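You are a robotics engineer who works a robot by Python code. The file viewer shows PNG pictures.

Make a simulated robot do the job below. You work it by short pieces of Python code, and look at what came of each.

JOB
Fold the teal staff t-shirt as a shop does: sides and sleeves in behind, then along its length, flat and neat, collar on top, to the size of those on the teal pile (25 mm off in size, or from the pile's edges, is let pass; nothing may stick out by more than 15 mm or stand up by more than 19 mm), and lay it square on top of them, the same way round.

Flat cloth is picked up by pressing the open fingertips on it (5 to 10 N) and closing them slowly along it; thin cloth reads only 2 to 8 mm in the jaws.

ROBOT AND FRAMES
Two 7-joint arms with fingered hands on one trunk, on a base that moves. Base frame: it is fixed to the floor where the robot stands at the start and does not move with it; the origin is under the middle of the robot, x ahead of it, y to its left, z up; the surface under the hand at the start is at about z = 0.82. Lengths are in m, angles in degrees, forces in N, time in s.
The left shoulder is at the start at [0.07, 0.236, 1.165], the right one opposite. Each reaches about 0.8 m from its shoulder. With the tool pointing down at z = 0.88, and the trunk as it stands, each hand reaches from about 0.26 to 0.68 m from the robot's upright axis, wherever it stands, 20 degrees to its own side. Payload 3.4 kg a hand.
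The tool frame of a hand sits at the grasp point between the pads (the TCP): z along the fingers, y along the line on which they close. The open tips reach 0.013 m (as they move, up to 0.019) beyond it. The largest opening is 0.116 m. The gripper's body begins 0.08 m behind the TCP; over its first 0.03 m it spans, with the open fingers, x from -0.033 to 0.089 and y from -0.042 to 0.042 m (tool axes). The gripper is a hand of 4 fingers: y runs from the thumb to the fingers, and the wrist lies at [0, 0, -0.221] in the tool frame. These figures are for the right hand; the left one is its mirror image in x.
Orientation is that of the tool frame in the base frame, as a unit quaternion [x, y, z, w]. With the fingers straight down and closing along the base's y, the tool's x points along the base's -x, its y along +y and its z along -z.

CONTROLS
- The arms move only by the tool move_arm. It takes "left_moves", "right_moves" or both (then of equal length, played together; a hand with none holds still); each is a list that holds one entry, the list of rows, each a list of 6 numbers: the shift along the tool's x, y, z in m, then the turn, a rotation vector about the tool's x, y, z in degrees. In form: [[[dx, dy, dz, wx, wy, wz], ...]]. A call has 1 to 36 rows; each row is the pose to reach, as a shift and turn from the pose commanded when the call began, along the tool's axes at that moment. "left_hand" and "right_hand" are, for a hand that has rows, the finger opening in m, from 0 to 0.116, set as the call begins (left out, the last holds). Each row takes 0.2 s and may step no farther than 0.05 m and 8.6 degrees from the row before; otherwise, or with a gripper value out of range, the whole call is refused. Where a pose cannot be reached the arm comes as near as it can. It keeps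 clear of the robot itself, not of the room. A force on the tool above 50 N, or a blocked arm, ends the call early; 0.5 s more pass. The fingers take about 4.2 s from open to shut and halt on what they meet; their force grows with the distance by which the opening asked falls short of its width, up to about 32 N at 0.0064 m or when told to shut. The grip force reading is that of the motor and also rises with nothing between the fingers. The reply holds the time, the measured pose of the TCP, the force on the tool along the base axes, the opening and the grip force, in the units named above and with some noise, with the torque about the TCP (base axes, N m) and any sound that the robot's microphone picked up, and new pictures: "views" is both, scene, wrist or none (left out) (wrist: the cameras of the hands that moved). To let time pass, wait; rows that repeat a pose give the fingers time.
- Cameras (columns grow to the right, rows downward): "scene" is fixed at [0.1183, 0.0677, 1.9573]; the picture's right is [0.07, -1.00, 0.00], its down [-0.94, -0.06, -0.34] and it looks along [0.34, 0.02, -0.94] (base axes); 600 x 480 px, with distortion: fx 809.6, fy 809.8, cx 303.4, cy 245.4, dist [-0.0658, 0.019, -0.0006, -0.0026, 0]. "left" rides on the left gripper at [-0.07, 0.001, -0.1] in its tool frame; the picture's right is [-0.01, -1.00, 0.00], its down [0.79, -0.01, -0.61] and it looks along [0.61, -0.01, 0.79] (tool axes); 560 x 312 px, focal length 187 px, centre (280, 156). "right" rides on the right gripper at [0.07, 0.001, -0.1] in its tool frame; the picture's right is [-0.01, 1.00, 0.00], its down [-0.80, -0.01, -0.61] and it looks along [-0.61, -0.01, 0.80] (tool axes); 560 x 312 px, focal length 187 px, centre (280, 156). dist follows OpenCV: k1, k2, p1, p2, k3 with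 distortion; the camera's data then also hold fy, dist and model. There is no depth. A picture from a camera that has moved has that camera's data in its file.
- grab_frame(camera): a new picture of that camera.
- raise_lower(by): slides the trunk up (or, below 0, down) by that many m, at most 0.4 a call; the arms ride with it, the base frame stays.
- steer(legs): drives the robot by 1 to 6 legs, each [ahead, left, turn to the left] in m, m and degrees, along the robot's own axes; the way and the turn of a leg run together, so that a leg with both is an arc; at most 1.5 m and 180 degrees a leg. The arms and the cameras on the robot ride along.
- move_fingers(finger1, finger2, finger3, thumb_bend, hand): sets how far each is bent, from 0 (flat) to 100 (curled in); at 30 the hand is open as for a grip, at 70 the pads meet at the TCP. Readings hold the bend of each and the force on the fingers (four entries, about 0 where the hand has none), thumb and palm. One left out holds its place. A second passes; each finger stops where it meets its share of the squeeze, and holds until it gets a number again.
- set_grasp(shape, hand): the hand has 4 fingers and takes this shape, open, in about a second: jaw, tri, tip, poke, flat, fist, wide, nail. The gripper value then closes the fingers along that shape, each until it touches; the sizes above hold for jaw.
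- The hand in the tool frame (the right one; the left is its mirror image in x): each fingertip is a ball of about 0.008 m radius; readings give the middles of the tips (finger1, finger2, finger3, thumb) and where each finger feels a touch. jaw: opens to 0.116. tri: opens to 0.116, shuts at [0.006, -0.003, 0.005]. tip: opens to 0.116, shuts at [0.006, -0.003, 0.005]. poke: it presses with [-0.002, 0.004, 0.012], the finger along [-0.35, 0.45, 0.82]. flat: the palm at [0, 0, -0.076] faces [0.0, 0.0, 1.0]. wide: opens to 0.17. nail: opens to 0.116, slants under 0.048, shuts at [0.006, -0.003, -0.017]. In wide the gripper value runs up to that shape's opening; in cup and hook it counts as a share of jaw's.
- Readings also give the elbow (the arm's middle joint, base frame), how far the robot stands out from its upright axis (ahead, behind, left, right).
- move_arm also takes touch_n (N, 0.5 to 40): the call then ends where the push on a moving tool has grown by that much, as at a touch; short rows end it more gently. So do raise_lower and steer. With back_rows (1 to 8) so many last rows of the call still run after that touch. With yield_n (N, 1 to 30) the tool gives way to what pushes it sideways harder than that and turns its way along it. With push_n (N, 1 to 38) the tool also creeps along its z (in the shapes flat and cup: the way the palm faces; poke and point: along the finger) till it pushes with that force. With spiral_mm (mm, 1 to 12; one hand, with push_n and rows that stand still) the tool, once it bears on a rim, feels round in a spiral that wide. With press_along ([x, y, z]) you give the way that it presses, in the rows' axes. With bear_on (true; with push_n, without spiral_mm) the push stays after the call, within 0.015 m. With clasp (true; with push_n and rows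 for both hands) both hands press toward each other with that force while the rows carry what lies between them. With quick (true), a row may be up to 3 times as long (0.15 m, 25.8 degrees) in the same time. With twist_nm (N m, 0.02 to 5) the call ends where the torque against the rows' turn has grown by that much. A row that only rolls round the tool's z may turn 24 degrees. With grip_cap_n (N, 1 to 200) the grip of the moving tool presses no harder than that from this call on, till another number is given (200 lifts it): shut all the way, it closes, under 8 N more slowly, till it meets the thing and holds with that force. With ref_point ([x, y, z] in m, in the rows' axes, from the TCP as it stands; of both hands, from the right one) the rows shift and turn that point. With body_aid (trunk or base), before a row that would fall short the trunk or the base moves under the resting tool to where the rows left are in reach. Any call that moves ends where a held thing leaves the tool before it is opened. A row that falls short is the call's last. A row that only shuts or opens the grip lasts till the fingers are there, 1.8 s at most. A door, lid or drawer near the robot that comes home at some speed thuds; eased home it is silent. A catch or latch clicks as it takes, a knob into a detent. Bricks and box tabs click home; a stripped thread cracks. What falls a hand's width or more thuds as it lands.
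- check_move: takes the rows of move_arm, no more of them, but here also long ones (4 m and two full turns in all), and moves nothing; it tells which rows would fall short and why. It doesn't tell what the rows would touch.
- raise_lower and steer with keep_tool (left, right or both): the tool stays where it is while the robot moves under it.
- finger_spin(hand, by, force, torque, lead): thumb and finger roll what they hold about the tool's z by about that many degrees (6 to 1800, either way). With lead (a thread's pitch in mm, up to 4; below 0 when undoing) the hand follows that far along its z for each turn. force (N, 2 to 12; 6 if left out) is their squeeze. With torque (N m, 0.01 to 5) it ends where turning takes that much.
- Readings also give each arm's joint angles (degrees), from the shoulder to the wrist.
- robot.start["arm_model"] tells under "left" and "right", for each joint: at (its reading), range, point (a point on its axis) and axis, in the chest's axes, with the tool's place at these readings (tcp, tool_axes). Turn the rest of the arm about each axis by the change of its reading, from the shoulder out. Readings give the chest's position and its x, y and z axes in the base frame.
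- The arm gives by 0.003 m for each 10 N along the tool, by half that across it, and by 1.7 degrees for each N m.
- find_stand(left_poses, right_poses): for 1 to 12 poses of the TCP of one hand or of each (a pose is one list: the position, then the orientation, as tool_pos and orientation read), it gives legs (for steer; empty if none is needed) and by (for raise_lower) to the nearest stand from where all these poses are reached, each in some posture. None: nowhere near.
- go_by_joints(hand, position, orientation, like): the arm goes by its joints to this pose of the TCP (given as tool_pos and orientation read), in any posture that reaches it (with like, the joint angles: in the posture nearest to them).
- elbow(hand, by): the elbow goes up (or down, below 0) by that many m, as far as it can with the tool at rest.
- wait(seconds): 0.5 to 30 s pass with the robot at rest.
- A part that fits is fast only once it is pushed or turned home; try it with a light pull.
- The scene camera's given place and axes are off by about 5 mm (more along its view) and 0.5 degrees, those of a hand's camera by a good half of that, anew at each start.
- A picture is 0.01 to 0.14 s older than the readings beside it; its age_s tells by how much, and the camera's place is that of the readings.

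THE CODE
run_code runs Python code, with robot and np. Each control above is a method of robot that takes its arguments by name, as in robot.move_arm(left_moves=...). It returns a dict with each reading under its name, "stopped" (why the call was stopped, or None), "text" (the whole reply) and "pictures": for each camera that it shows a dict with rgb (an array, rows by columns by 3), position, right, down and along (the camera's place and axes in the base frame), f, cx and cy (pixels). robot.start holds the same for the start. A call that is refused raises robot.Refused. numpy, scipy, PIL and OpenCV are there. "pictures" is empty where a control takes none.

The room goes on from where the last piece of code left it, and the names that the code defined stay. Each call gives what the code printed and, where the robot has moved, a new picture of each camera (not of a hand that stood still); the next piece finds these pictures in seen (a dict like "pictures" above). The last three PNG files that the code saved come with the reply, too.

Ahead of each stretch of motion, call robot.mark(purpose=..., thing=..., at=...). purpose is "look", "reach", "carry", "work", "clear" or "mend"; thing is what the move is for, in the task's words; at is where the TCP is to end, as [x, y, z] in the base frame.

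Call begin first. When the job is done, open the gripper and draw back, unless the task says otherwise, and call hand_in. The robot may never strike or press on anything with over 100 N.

Request:
begin()

```text
The code runs in /workdir/runs/start0.
clock: 0.0
left_tool_pos: [0.5187, 0.1971, 1.0446]
left_orientation: [0.0, 1.0, 0.0, -0.002]
left_force: [0.0, 0.0, 0.0]
left_ft_torque: [0.0, 0.0, 0.0]
left_finger_gap: 0.1158
left_finger_force: 0.0
left_shape: jaw
left_bend: [30.0, 30.0, 30.0, 30.0]
left_finger forces: [0.1, 0.1, 0.1, 0.0, 0.0, 0.0]
left_fingertips: [[-0.0188, 0.0656, 0.0058], [0.0195, 0.0653, 0.005], [0.0196, -0.0651, 0.0045], [-0.0191, -0.0659, 0.0051]]
left_joint angles: [105.8, 41.0, -93.9, 86.7, -78.4, 97.2, -44.0]
left_elbow: [0.287, 0.394, 1.224]
right_tool_pos: [0.4054, -0.1702, 1.0455]
right_orientation: [0.0, 1.0, 0.0, 0.0]
right_force: [0.0, 0.0, 0.0]
right_ft_torque: [0.0, 0.0, 0.0]
right_finger_gap: 0.1158
right_finger_force: 0.0
right_shape: jaw
right_bend: [30.0, 30.0, 30.0, 30.0]
right_finger forces: [0.0, 0.0, 0.1, 0.0, 0.1, 0.1]
right_fingertips: [[0.0193, 0.0657, 0.0054], [-0.0191, 0.0657, 0.0047], [-0.0191, -0.066, 0.005], [0.019, -0.0667, 0.005]]
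right_joint angles: [135.8, 46.1, -121.9, 116.4, -61.3, 80.8, 149.1]
right_elbow: [0.225, -0.416, 1.303]
trunk travel left (down, up): [-0.671, 0.269]
robot x, y, heading: [-0.0006, -0.0006, 0.2]
stands out: [0.62, 0.26, 0.46, 0.49]
chest position: [0.0033, -0.0, 1.1647]
chest axes: [[1.0, 0.0, -0.0028], [0.0, 1.0, 0.0], [0.0028, 0.0, 1.0]]
at 0 s; pictures: scene, right, left
```

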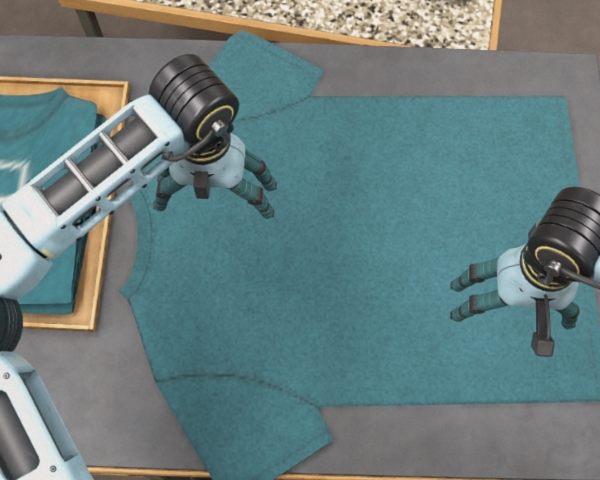

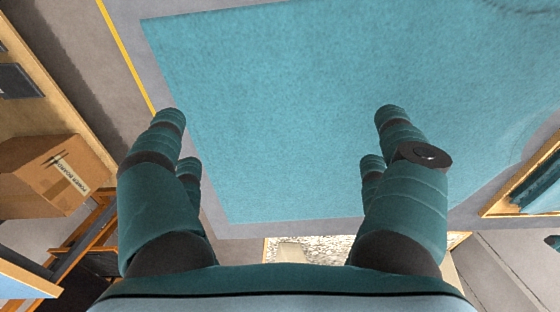

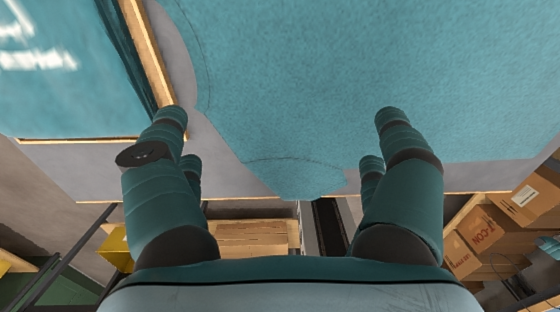

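```python
import numpy as np, cv2, json
from PIL import Image
st=robot.start
print(st.keys())
for k,v in st['pictures'].items():
    print(k,{a:(b if a!='rgb' else b.shape) for a,b in v.items()})
print(st['arm_model'])
print(st['text'])
for k,v in st['pictures'].items():
    im=Image.fromarray(v['rgb']); s=2 if k=='scene' else 2.4
    im.resize((int(im.width*s),int(im.height*s)),Image.LANCZOS).save(f'start_{k}.png')
```

```text
dict_keys(['stopped', 'text', 'clock', 'left_tool_pos', 'left_orientation', 'left_force', 'left_ft_torque', 'left_finger_gap', 'left_finger_force', 'left_shape', 'left_bend', 'left_finger forces', 'left_fingertips', 'left_joint angles', 'left_elbow', 'right_tool_pos', 'right_orientation', 'right_force', 'right_ft_torque', 'right_finger_gap', 'right_finger_force', 'right_shape', 'right_bend', 'right_finger forces', 'right_fingertips', 'right_joint angles', 'right_elbow', 'trunk travel left (down, up)', 'robot x, y, heading', 'stands out', 'chest position', 'chest axes', 'pictures', 'arm_model'])
scene {'position': array([0.1183, 0.0677, 1.9573]), 'right': array([ 0.0671, -0.9977,  0.    ]), 'down': array([-0.9374, -0.0631, -0.3424]), 'along': array([ 0.3417,  0.023 , -0.9395]), 'f': 809.6, 'cx': 303.4, 'cy': 245.4, 'fy': 809.8, 'dist': array([-0.0658,  0.019 , -0.0006, -0.0026,  0.    ]), 'model': 'radial', 'age_s': 0.057, 'rgb': (480, 600, 3)}
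right {'position': array([ 0.3365, -0.17  ,  1.144 ]), 'right': array([0.0088, 1.    , 0.0013]), 'down': array([ 0.7956, -0.0078,  0.6058]), 'along': array([ 0.6058, -0.0043, -0.7956]), 'f': 187.3, 'cx': 280.0, 'cy': 156.0, 'age_s': 0.032, 'rgb': (312, 560, 3)}
left {'position': array([0.5893, 0.198 , 1.1439]), 'right': array([ 9.2e-03, -1.0e+00, -1.0e-04]), 'down': array([-0.7918, -0.0072,  0.6107]), 'along': array([-0.6107, -0.0055, -0.7919]), 'f': 187.3, 'cx': 280.0, 'cy': 156.0, 'age_s': 0.026, 'rgb': (312, 560, 3)}
{'left': {'at': [105.8, 41.01, -93.9, 86.71, -78.37, 97.16, -43.99], 'range': [[-66.0, 170.0], [-23.0, 147.0], [-147.0, 147.0], [2.0, 144.0], [-164.0, 164.0], [-115.0, 115.0], [-172.0, 172.0]], 'point': [[0.0667, 0.1692, 0.0003], [0.0667, 0.2361, 0.0003], [0.1262, 0.2899, 0.0173], [0.2837, 0.394, 0.0603], [0.3703, 0.3447, 0.0783], [0.5124, 0.1973, 0.1044], [0.5125, 0.1973, 0.0494]], 'axis': [[0.0, -1.0, 0.0], [-0.2749, 0.0, 0.9615], [-0.7255, -0.6562, -0.2075], [0.2314, 0.0514, -0.9715], [-0.6887, 0.714, -0.1263], [0.7197, 0.6943, 0.0006], [-0.0015, 0.0008, 1.0]], 'slides': [False, False, False, False, False, False, False], 'tcp': [0.5127, 0.1971, -0.117], 'tool_axes': [[-1.0, 0.0004, -0.0015], [0.0004, 1.0, -0.0008], [0.0015, -0.0008, -1.0]]}, 'right': {'at': [135.78, 46.12, -121.95, 116.37, -61.28, 80.79, 149.12], 'range': [[-66.0, 170.0], [-23.0, 147.0], [-147.0, 147.0], [2.0, 144.0], [-164.0, 164.0], [-115.0, 115.0], [-172.0, 172.0]], 'point': [[0.0667, -0.1692, 0.0003], [0.0667, -0.2361, 0.0003], [0.1062, -0.2952, 0.0412], [0.2216, -0.4164, 0.1386], [0.2935, -0.3451, 0.137], [0.3983, -0.1703, 0.1046], [0.3986, -0.1703, 0.0496]], 'axis': [[0.0, -1.0, 0.0], [0.7187, 0.0, -0.6953], [0.4819, -0.7208, 0.4982], [-0.3446, 0.3668, 0.8641], [0.5077, 0.8471, -0.1571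], [-0.8581, 0.5135, -0.0041], [0.005, 0.0005, -1.0]], 'slides': [False, False, False, False, False, False, False], 'tcp': [0.3994, -0.1702, -0.1168], 'tool_axes': [[-1.0, 0.0003, -0.005], [0.0003, 1.0, 0.0005], [0.005, 0.0005, -1.0]]}}
clock: 0.0
left_tool_pos: [0.5187, 0.1971, 1.0446]
left_orientation: [0.0, 1.0, 0.0, -0.002]
left_force: [0.0, 0.0, 0.0]
left_ft_torque: [0.0, 0.0, 0.0]
left_finger_gap: 0.1158
left_finger_force: 0.0
left_shape: jaw
left_bend: [30.0, 30.0, 30.0, 30.0]
left_finger forces: [0.1, 0.1, 0.1, 0.0, 0.0, 0.0]
left_fingertips: [[-0.0188, 0.0656, 0.0058], [0.0195, 0.0653, 0.005], [0.0196, -0.0651, 0.0045], [-0.0191, -0.0659, 0.0051]]
left_joint angles: [105.8, 41.0, -93.9, 86.7, -78.4, 97.2, -44.0]
left_elbow: [0.287, 0.394, 1.224]
right_tool_pos: [0.4054, -0.1702, 1.0455]
right_orientation: [0.0, 1.0, 0.0, 0.0]
right_force: [0.0, 0.0, 0.0]
right_ft_torque: [0.0, 0.0, 0.0]
right_finger_gap: 0.1158
right_finger_force: 0.0
right_shape: jaw
right_bend: [30.0, 30.0, 30.0, 30.0]
right_finger forces: [0.0, 0.0, 0.1, 0.0, 0.1, 0.1]
right_fingertips: [[0.0193, 0.0657, 0.0054], [-0.0191, 0.0657, 0.0047], [-0.0191, -0.066, 0.005], [0.019, -0.0667, 0.005]]
right_joint angles: [135.8, 46.1, -121.9, 116.4, -61.3, 80.8, 149.1]
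right_elbow: [0.225, -0.416, 1.303]
trunk travel left (down, up): [-0.671, 0.269]
robot x, y, heading: [-0.0006, -0.0006, 0.2]
stands out: [0.62, 0.26, 0.46, 0.49]
chest position: [0.0033, -0.0, 1.1647]
chest axes: [[1.0, 0.0, -0.0028], [0.0, 1.0, 0.0], [0.0028, 0.0, 1.0]]
at 0 s; pictures: start_scene.png, start_right.png, start_left.png
```

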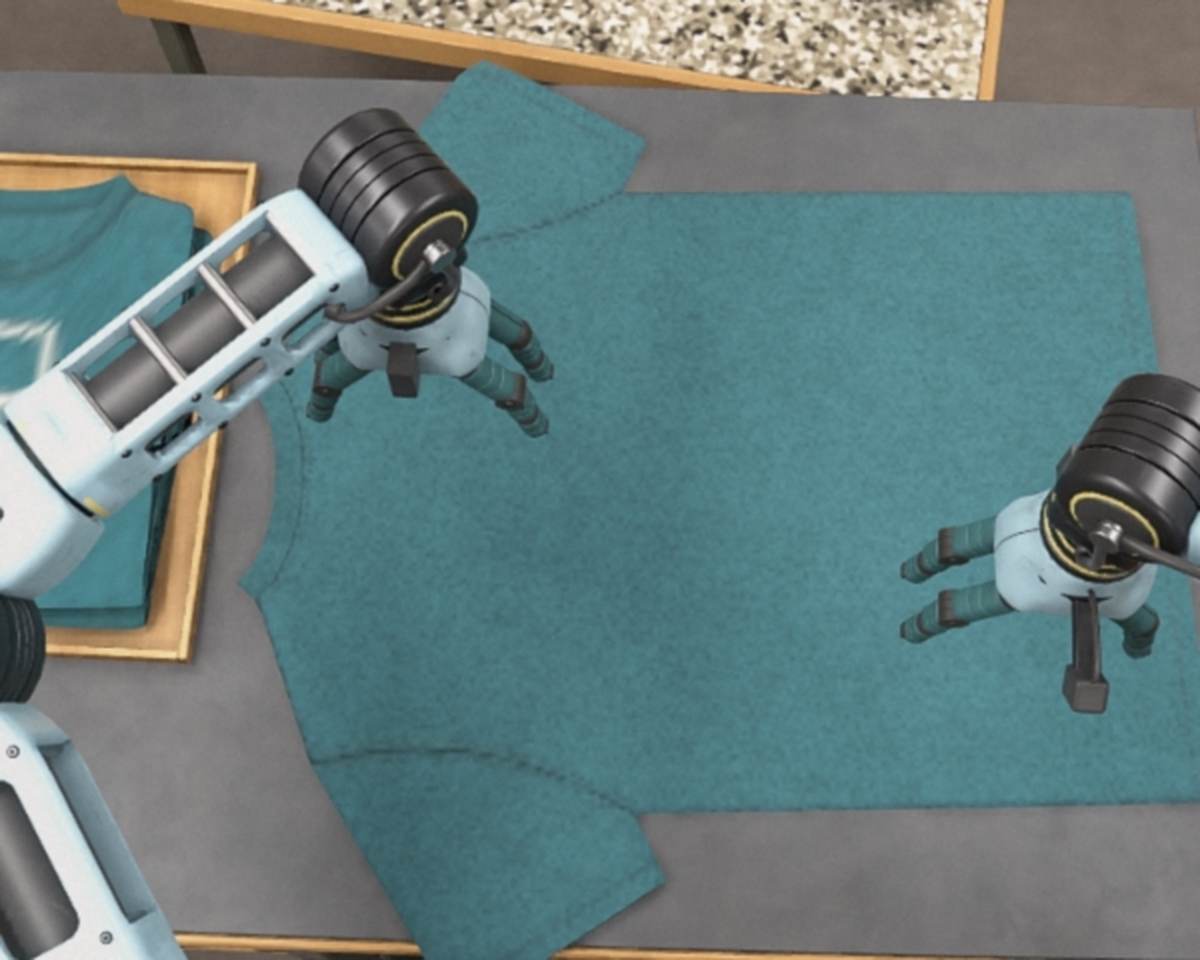

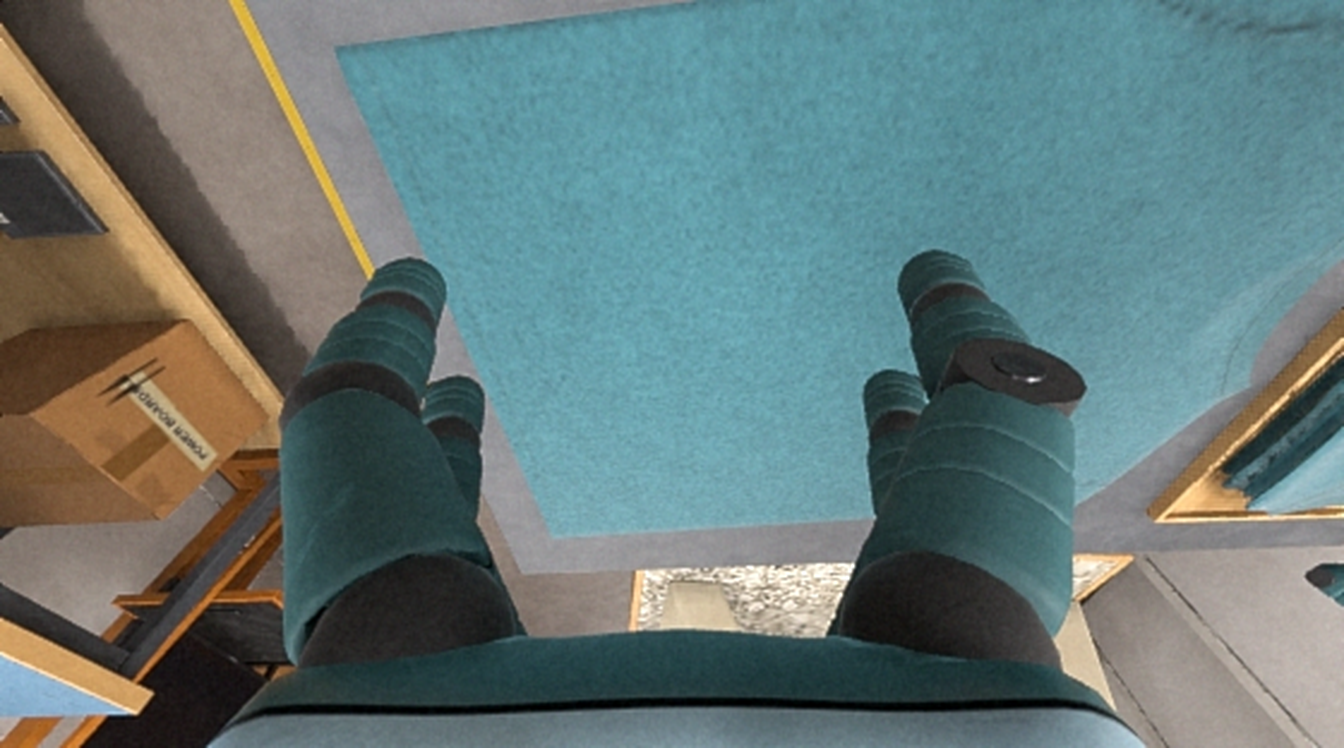

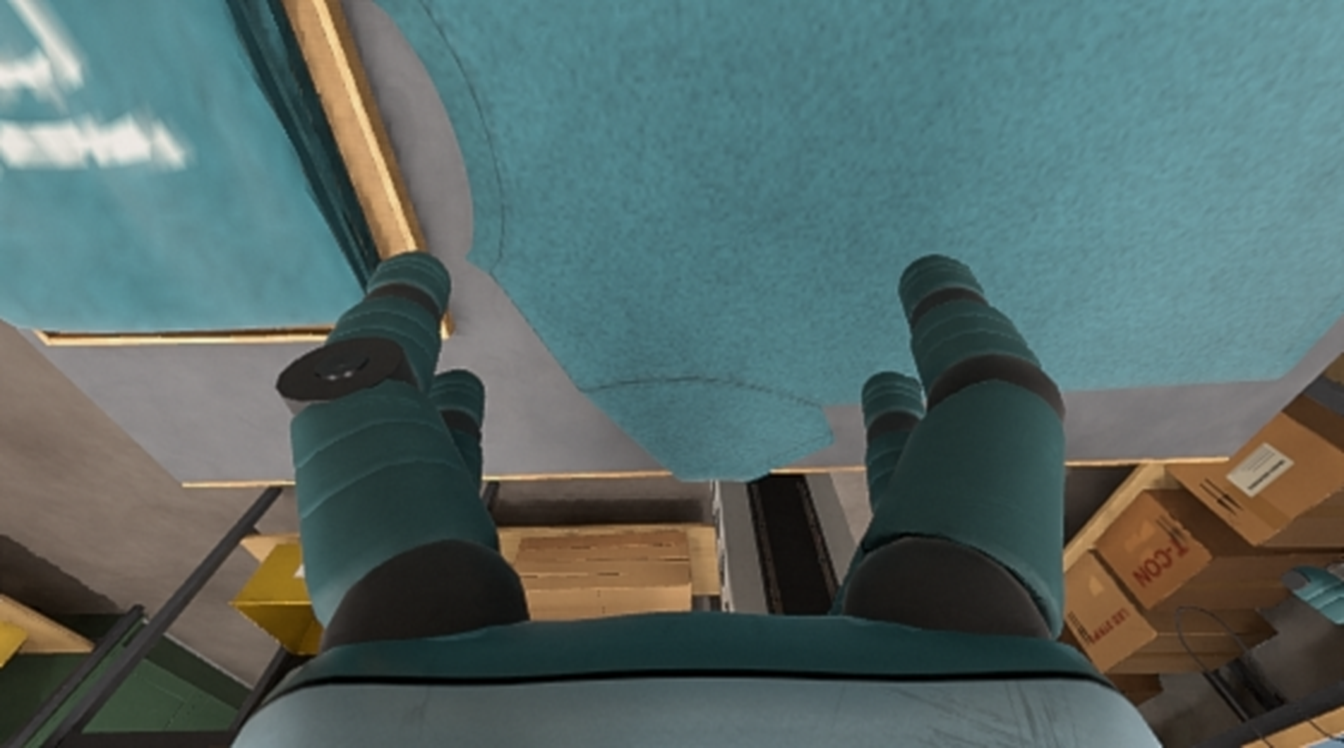

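```python
from scipy.spatial.transform import Rotation as Rot
def camR(c):
    return np.array([c['right'],c['down'],c['along']],float)
def Kd(c):
    K=np.array([[c['f'],0,c['cx']],[0,c.get('fy',c['f']),c['cy']],[0,0,1.]])
    return K,np.array(c.get('dist',np.zeros(5)),float)
def ray(c,u,v):
    K,d=Kd(c)
    p=cv2.undistortPoints(np.array([[[u,v]]],float),K,d)[0,0]
    return camR(c).T@np.array([p[0],p[1],1.])
def unp(c,u,v,z=0.82):
    r=ray(c,u,v); o=np.array(c['position'])
    return o+r*(z-o[2])/r[2]
def proj(c,P):
    P=np.atleast_2d(np.array(P,float)); K,d=Kd(c)
    Q=(P-np.array(c['position']))@camR(c).T
    x=Q[:,0]/Q[:,2]; y=Q[:,1]/Q[:,2]; r2=x*x+y*y
    k=1+d[0]*r2+d[1]*r2*r2+d[4]*r2**3
    xd=x*k+2*d[2]*x*y+d[3]*(r2+2*x*x); yd=y*k+d[2]*(r2+2*y*y)+2*d[3]*x*y
    uv=np.stack([K[0,0]*xd+K[0,2],K[1,1]*yd+K[1,2]],1)
    uv[Q[:,2]<=0.01]=-1e4
    return uv
def ortho(c,z=0.82,xr=(0.1,1.0),yr=(-0.5,0.8),res=0.001,grid=0.05,fn=None):
    xs=np.arange(xr[1],xr[0],-res); ys=np.arange(yr[1],yr[0],-res)
    X,Y=np.meshgrid(xs,ys,indexing='ij')
    uv=proj(c,np.stack([X.ravel(),Y.ravel(),np.full(X.size,z)],1)).astype(np.float32)
    im=cv2.remap(c['rgb'],uv[:,0].reshape(X.shape),uv[:,1].reshape(X.shape),cv2.INTER_CUBIC)
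    im=np.ascontiguousarray(im)
    if grid:
        ov=im.copy()
        for x in np.arange(np.ceil(xr[0]/grid)*grid,xr[1],grid):
            r=int(round((xr[1]-x)/res)); cv2.line(ov,(0,r),(im.shape[1],r),(255,255,0),1)
        for y in np.arange(np.ceil(yr[0]/grid)*grid,yr[1],grid):
            cc=int(round((yr[1]-y)/res)); cv2.line(ov,(cc,0),(cc,im.shape[0]),(255,255,0),1)
        im=cv2.addWeighted(ov,0.25,im,0.75,0)
        for x in np.arange(np.ceil(xr[0]/grid)*grid,xr[1],grid):
            r=int(round((xr[1]-x)/res)); cv2.putText(im,f'{x:.2f}',(2,r-2),0,0.4,(255,255,255),1)
        for y in np.arange(np.ceil(yr[0]/grid)*grid,yr[1],grid):
            cc=int(round((yr[1]-y)/res)); cv2.putText(im,f'{y:.2f}',(cc+2,12),0,0.4,(255,255,255),1)
    if fn: Image.fromarray(im).save(fn)
    return im
P0=st['pictures']
for k in P0: ortho(P0[k],fn=f'o_{k}.png')
c=P0['scene']
for n,(u,v) in dict(hemfar=(565,96),armpitfar=(312,96),sleevefar1=(322,71),sleevefar2=(242,30),neck_near=(120,291),sh_near=(157,381),armpitnear=(319,407),sleevenear1=(332,441),hem_near_edge=(599,401),trayTR=(128,81),trayBR=(95,330),tabfar=(300,44),tabnear=(300,474),tabcorner=(597,54)).items():
    print(n,unp(c,u,v).round(3))
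```

```text
hemfar [ 0.817 -0.311  0.82 ]
armpitfar [0.788 0.099 0.82 ]
sleevefar1 [0.835 0.085 0.82 ]
sleevefar2 [0.905 0.223 0.82 ]
neck_near [0.443 0.359 0.82 ]
sh_near [0.315 0.288 0.82 ]
armpitnear [0.294 0.058 0.82 ]
sleevenear1 [0.248 0.037 0.82 ]
hem_near_edge [ 0.326 -0.338  0.82 ]
trayTR [0.796 0.398 0.82 ]
trayBR [0.382 0.387 0.82 ]
tabfar [0.885 0.125 0.82 ]
tabnear [0.201 0.078 0.82 ]
tabcorner [ 0.902 -0.369  0.82 ]
at 0 s; pictures: o_scene.png, o_right.png, o_left.png
```

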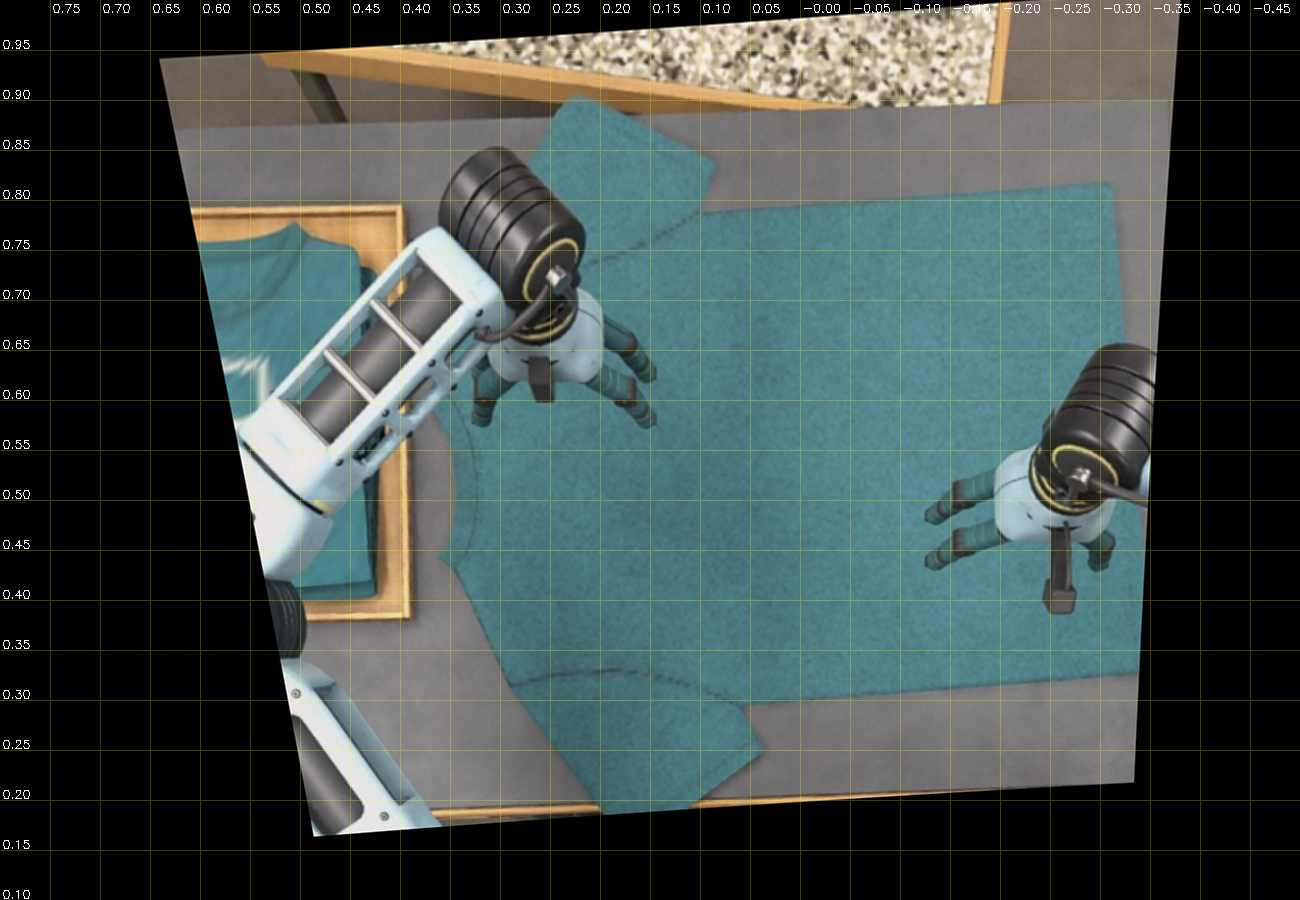

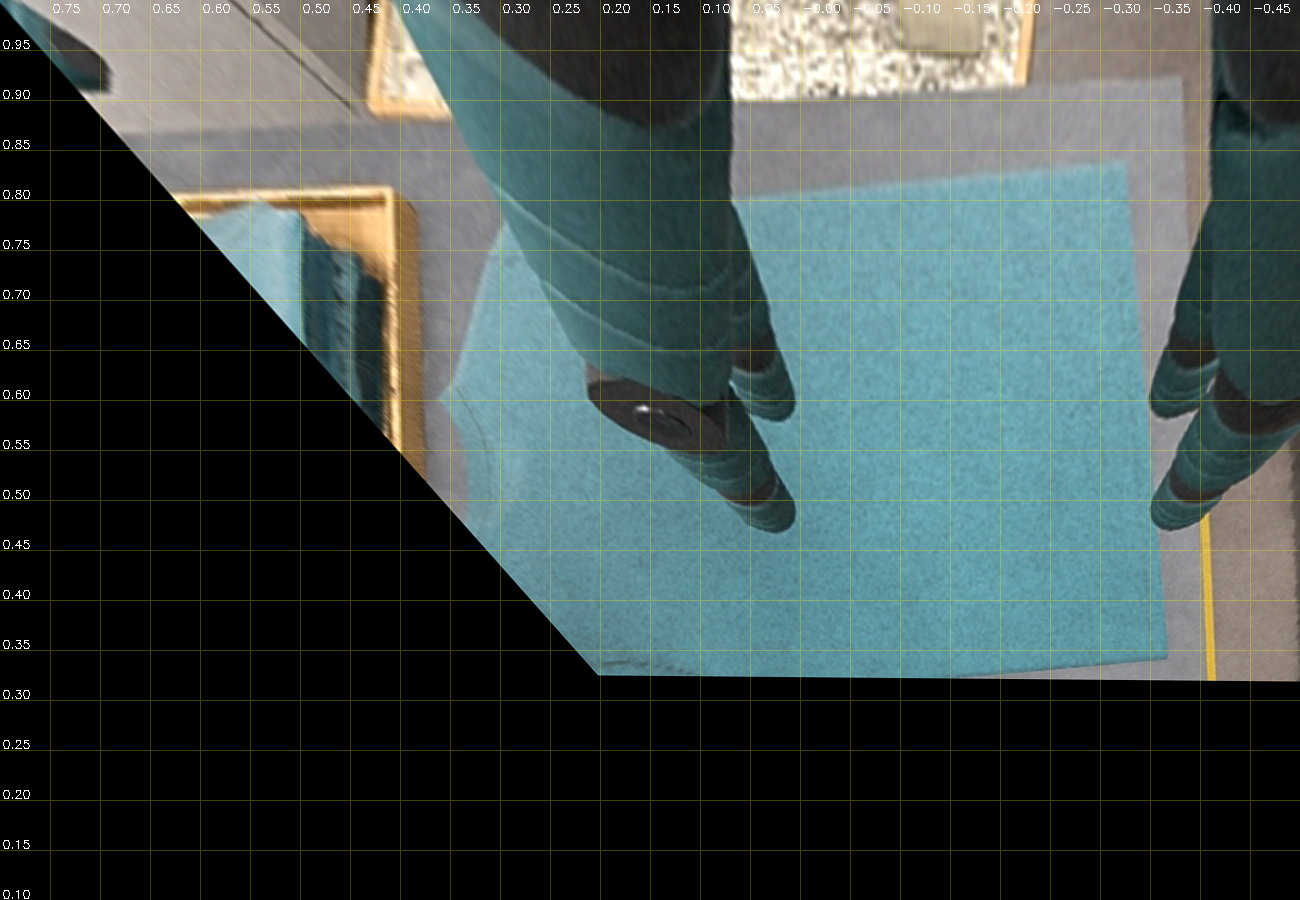

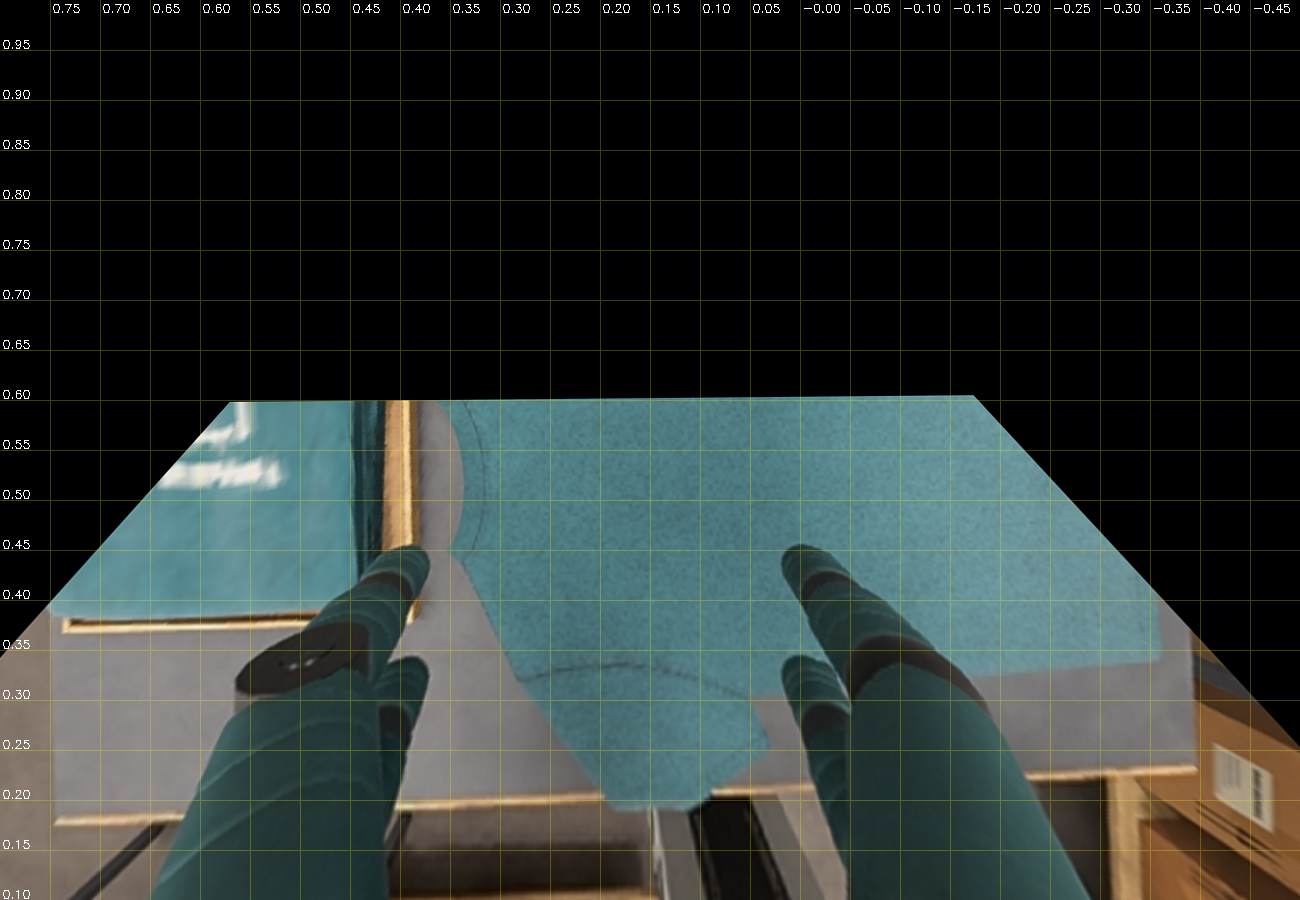

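```python
import time,datetime
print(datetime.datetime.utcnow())
def grab(cam,n=1):
    acc=None
    for i in range(n):
        r=robot.grab_frame(camera=cam)
        c=r['pictures'][cam] if 'pictures' in r else r
        acc=c['rgb'].astype(float) if acc is None else acc+c['rgb']
    c=dict(c); c['rgb']=(acc/n).round().astype(np.uint8)
    return c
A={k:grab(k,4) for k in ['scene','left','right']}
def crop(c,box,s,fn,gamma=1.0,grid=10):
    x0,y0,x1,y1=box
    im=c['rgb'][y0:y1,x0:x1]
    im=(255*(im/255.)**gamma).astype(np.uint8)
    im=cv2.resize(im,None,fx=s,fy=s,interpolation=cv2.INTER_CUBIC)
    if grid:
        for x in range(int(np.ceil(x0/grid))*grid,x1,grid):
            X=int((x-x0+0.5)*s); cv2.line(im,(X,0),(X,6),(255,255,0),1)
            if x%(2*grid)==0: cv2.putText(im,str(x),(X-12,18),0,0.4,(255,255,0),1)
        for y in range(int(np.ceil(y0/grid))*grid,y1,grid):
            Y=int((y-y0+0.5)*s); cv2.line(im,(0,Y),(6,Y),(255,255,0),1)
            if y%(2*grid)==0: cv2.putText(im,str(y),(8,Y+4),0,0.4,(255,255,0),1)
    Image.fromarray(im).save(fn)
crop(A['left'],(200,140,420,280),6,'c1.png',0.7)
crop(A['scene'],(0,60,170,345),4,'c2.png')
crop(A['right'],(430,90,560,260),6,'c3.png',0.8)
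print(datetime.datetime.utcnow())
```

```text
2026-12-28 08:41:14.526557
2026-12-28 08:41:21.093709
at 0 s; pictures: c1.png, c2.png, c3.png
```

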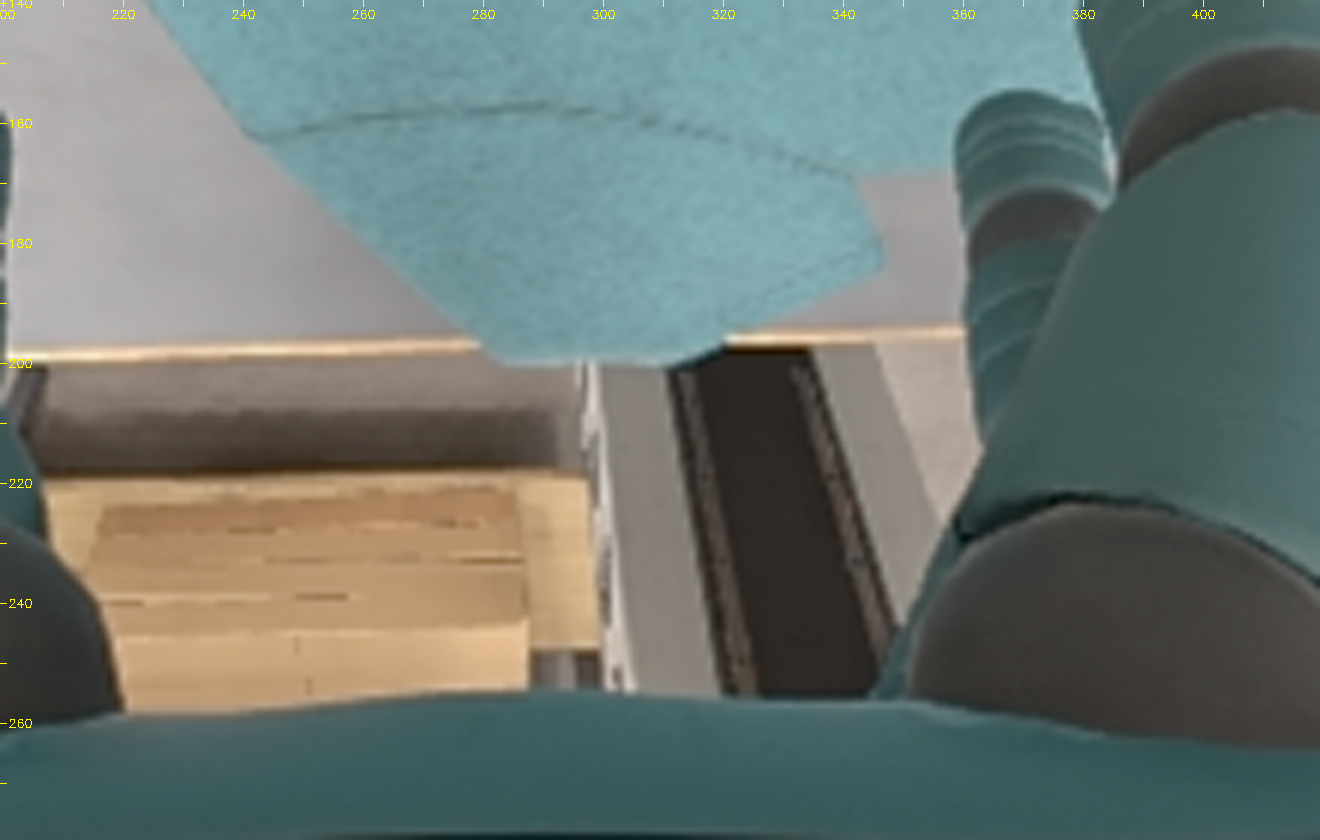

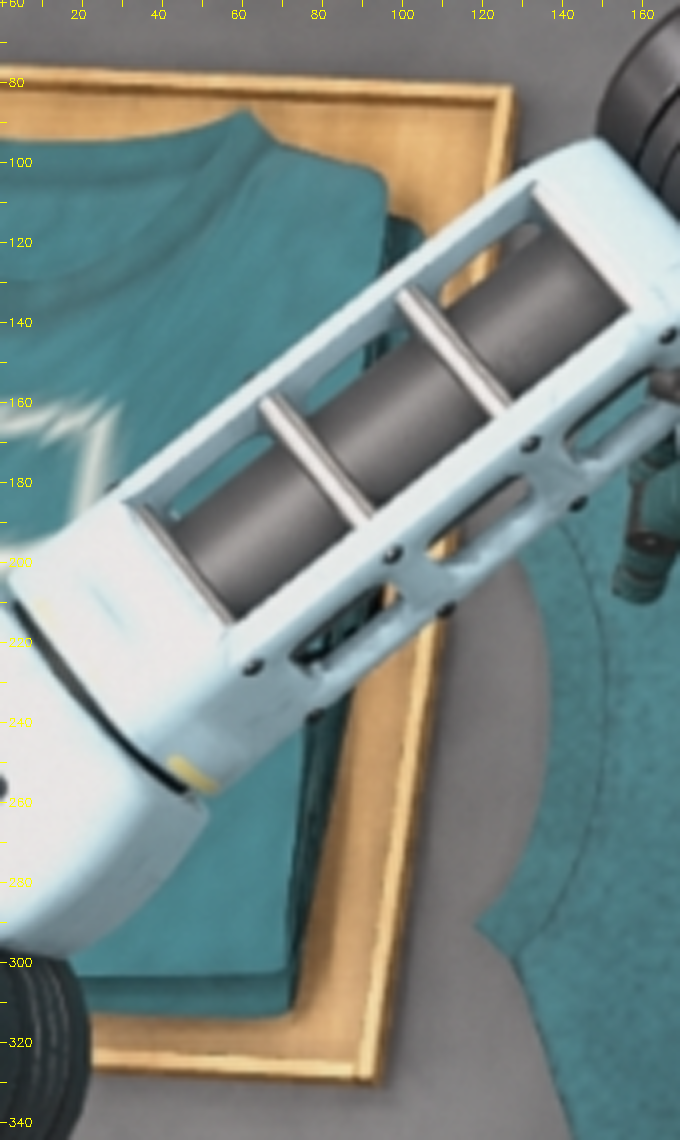

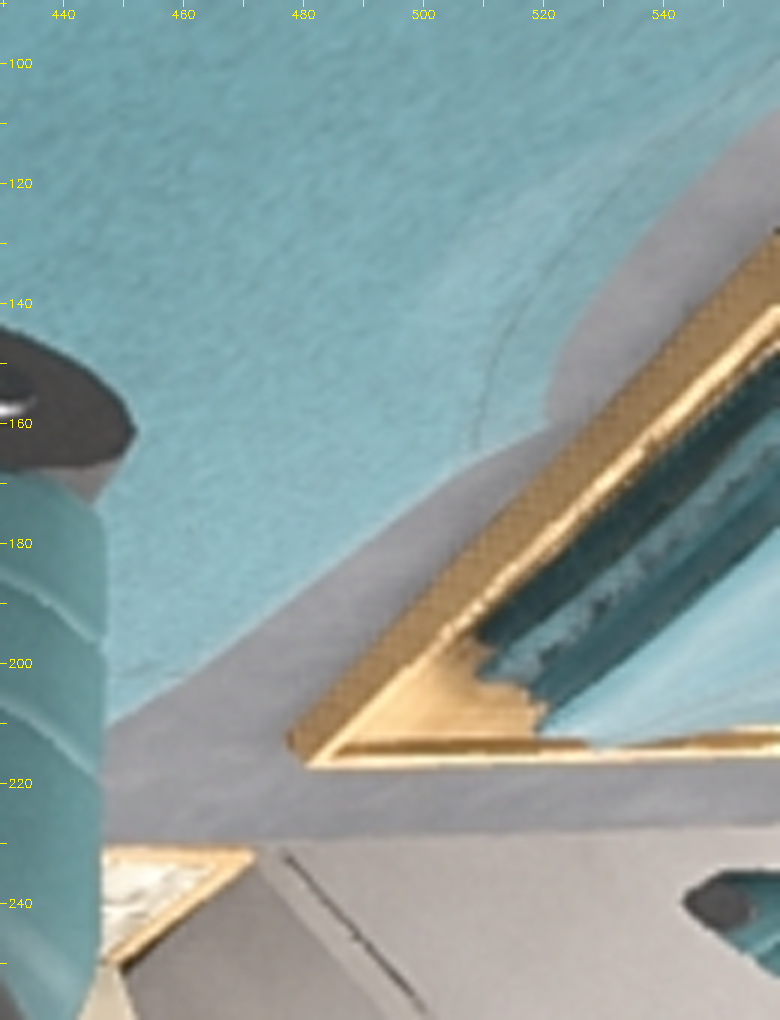

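```python
def tri(obs):
    Am=np.zeros((3,3)); b=np.zeros(3)
    for c,(u,v) in obs:
        d=ray(c,u,v); d/=np.linalg.norm(d); M=np.eye(3)-np.outer(d,d)
        Am+=M; b+=M@np.array(c['position'])
    p=np.linalg.solve(Am,b)
    return p,[ (proj(c,p)[0]-np.array(uv)).round(1).tolist() for c,uv in obs]
S,L,Rr=A['scene'],A['left'],A['right']
crop(L,(0,0,230,220),5,'c1.png',0.9)
crop(L,(430,110,560,220),8,'c2.png',0.9)
crop(Rr,(120,0,300,250),4,'c3.png',0.9)
for n,o in dict(
 hemfar=[(S,(565,96)),(Rr,(229.5,223.5))],
 hemnear=[(L,(533,157.5)),(Rr,(139.5,19))],
 necknear=[(S,(118.5,290)),(L,(194.5,107.5))],
 armpitnear=[(S,(319,407)),(L,(342.3,168.6))],
 sleevenear1=[(S,(332,441)),(L,(347,184))],
 shnear=[(S,(157,381)),(L,(241,162))],
 trayTR=[(S,(128,81)),(Rr,(480,217.5))],
 trayBR=[(S,(93,330)),(L,(187,139))],
 pileTR=[(S,(95,103)),(Rr,(519,212))],
 collarR=[(S,(61,87)),(Rr,(533,214))],
 ).items():
    p,e=tri(o); print(n,p.round(3),e)
```

```text
hemfar [ 0.806 -0.31   0.839] [[3.6, 0.2], [2.0, -0.2]]
hemnear [ 0.34  -0.366  0.818] [[1.2, -0.3], [0.4, -1.2]]
necknear [0.446 0.361 0.81 ] [[2.2, 0.9], [-2.0, -0.2]]
armpitnear [0.297 0.053 0.813] [[3.1, -1.2], [-2.0, 0.5]]
sleevenear1 [0.25  0.033 0.818] [[3.0, -1.2], [-1.8, 0.4]]
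shnear [0.316 0.287 0.813] [[1.6, 0.2], [-1.0, 0.1]]
trayTR [0.797 0.394 0.827] [[1.6, -2.7], [1.2, -1.4]]
trayBR [0.381 0.388 0.819] [[1.2, 0.5], [-1.0, -0.1]]
pileTR [0.738 0.434 0.852] [[1.2, -2.4], [1.2, -1.3]]
collarR [0.765 0.496 0.843] [[0.0, -0.2], [0.1, -0.0]]
at 0 s; pictures: c1.png, c2.png, c3.png
```

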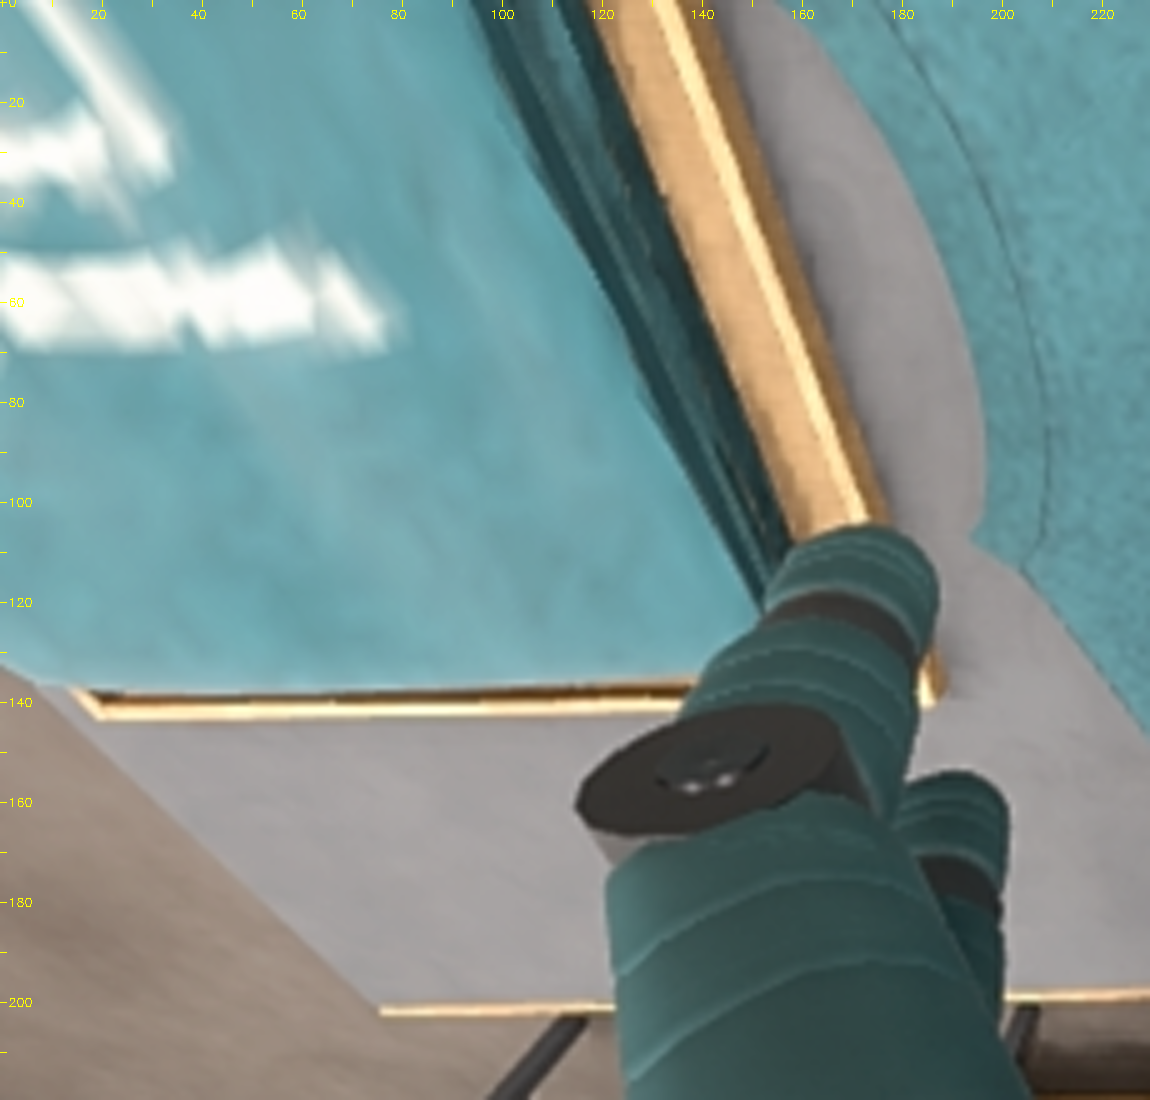

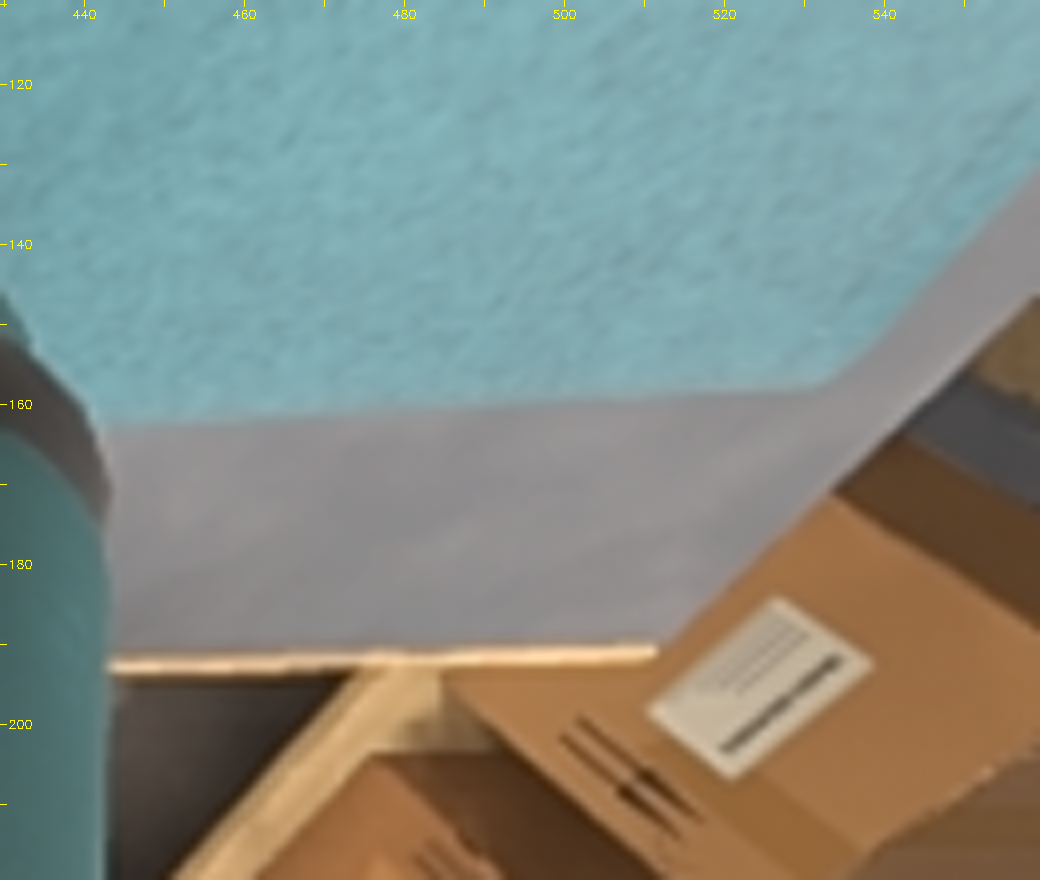

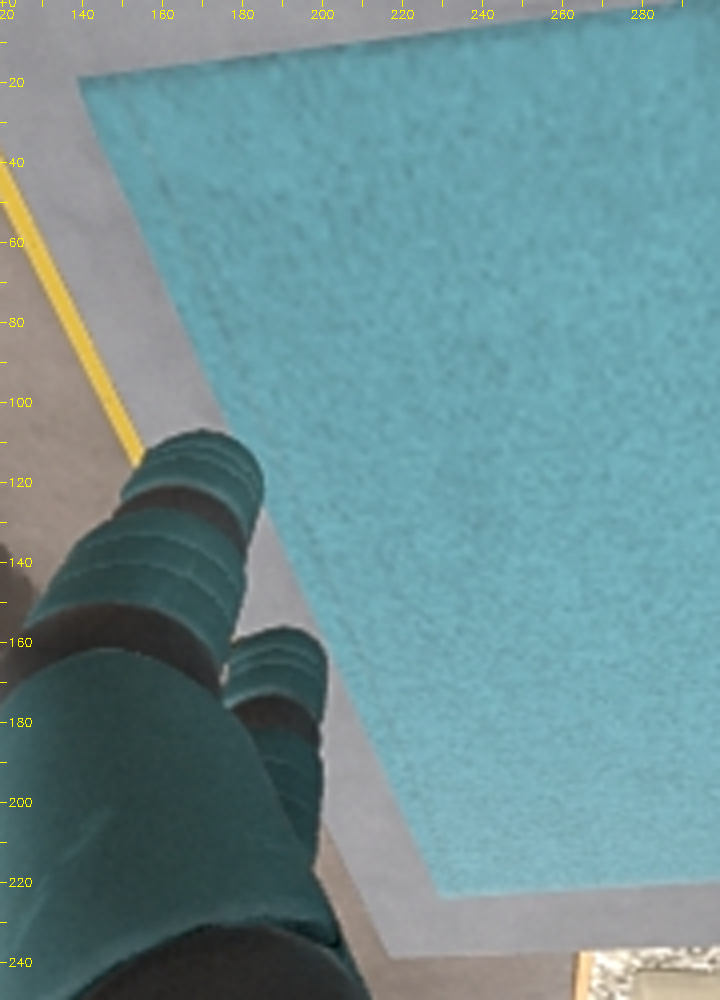

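```python
def Rq(q): return Rot.from_quat(q).as_matrix()
def tips(r,h):
    return np.array(r[h+'_tool_pos'])+np.array(r[h+'_fingertips'])@Rq(r[h+'_orientation']).T
def crop2(c,box,s,fn,pts=None,rad=None,gamma=1.0,grid=10):
    crop(c,box,s,fn,gamma,grid)
    im=np.array(Image.open(fn))
    if pts is not None:
        for p in pts:
            uv=proj(c,p)[0]; d=(np.array(p)-c['position'])@c['along']
            X,Y=(uv[0]-box[0]+0.5)*s,(uv[1]-box[1]+0.5)*s
            if abs(X)>1e4 or abs(Y)>1e4: continue
            cv2.circle(im,(int(X),int(Y)),int((rad or 0.002)*c['f']/d*s),(255,0,0),1)
    Image.fromarray(im).save(fn)
crop2(S,(140,150,290,230),8,'c1.png',tips(st,'left'),0.008)
crop2(S,(440,260,600,340),8,'c2.png',tips(st,'right'),0.008)
crop2(L,(130,90,430,200),4,'c3.png',tips(st,'left'),0.008)
print(proj(S,tips(st,'left')),proj(S,tips(st,'right')))
```

```text
[[170.19429255 172.79296331]
 [166.4632569  200.64499557]
 [271.92675494 207.09381555]
 [275.08870499 178.71904615]] [[464.48966786 308.14359433]
 [464.62439791 276.95688985]
 [573.95791135 283.87763748]
 [575.9645177  314.70186983]]
at 0 s; pictures: c1.png, c2.png, c3.png
```

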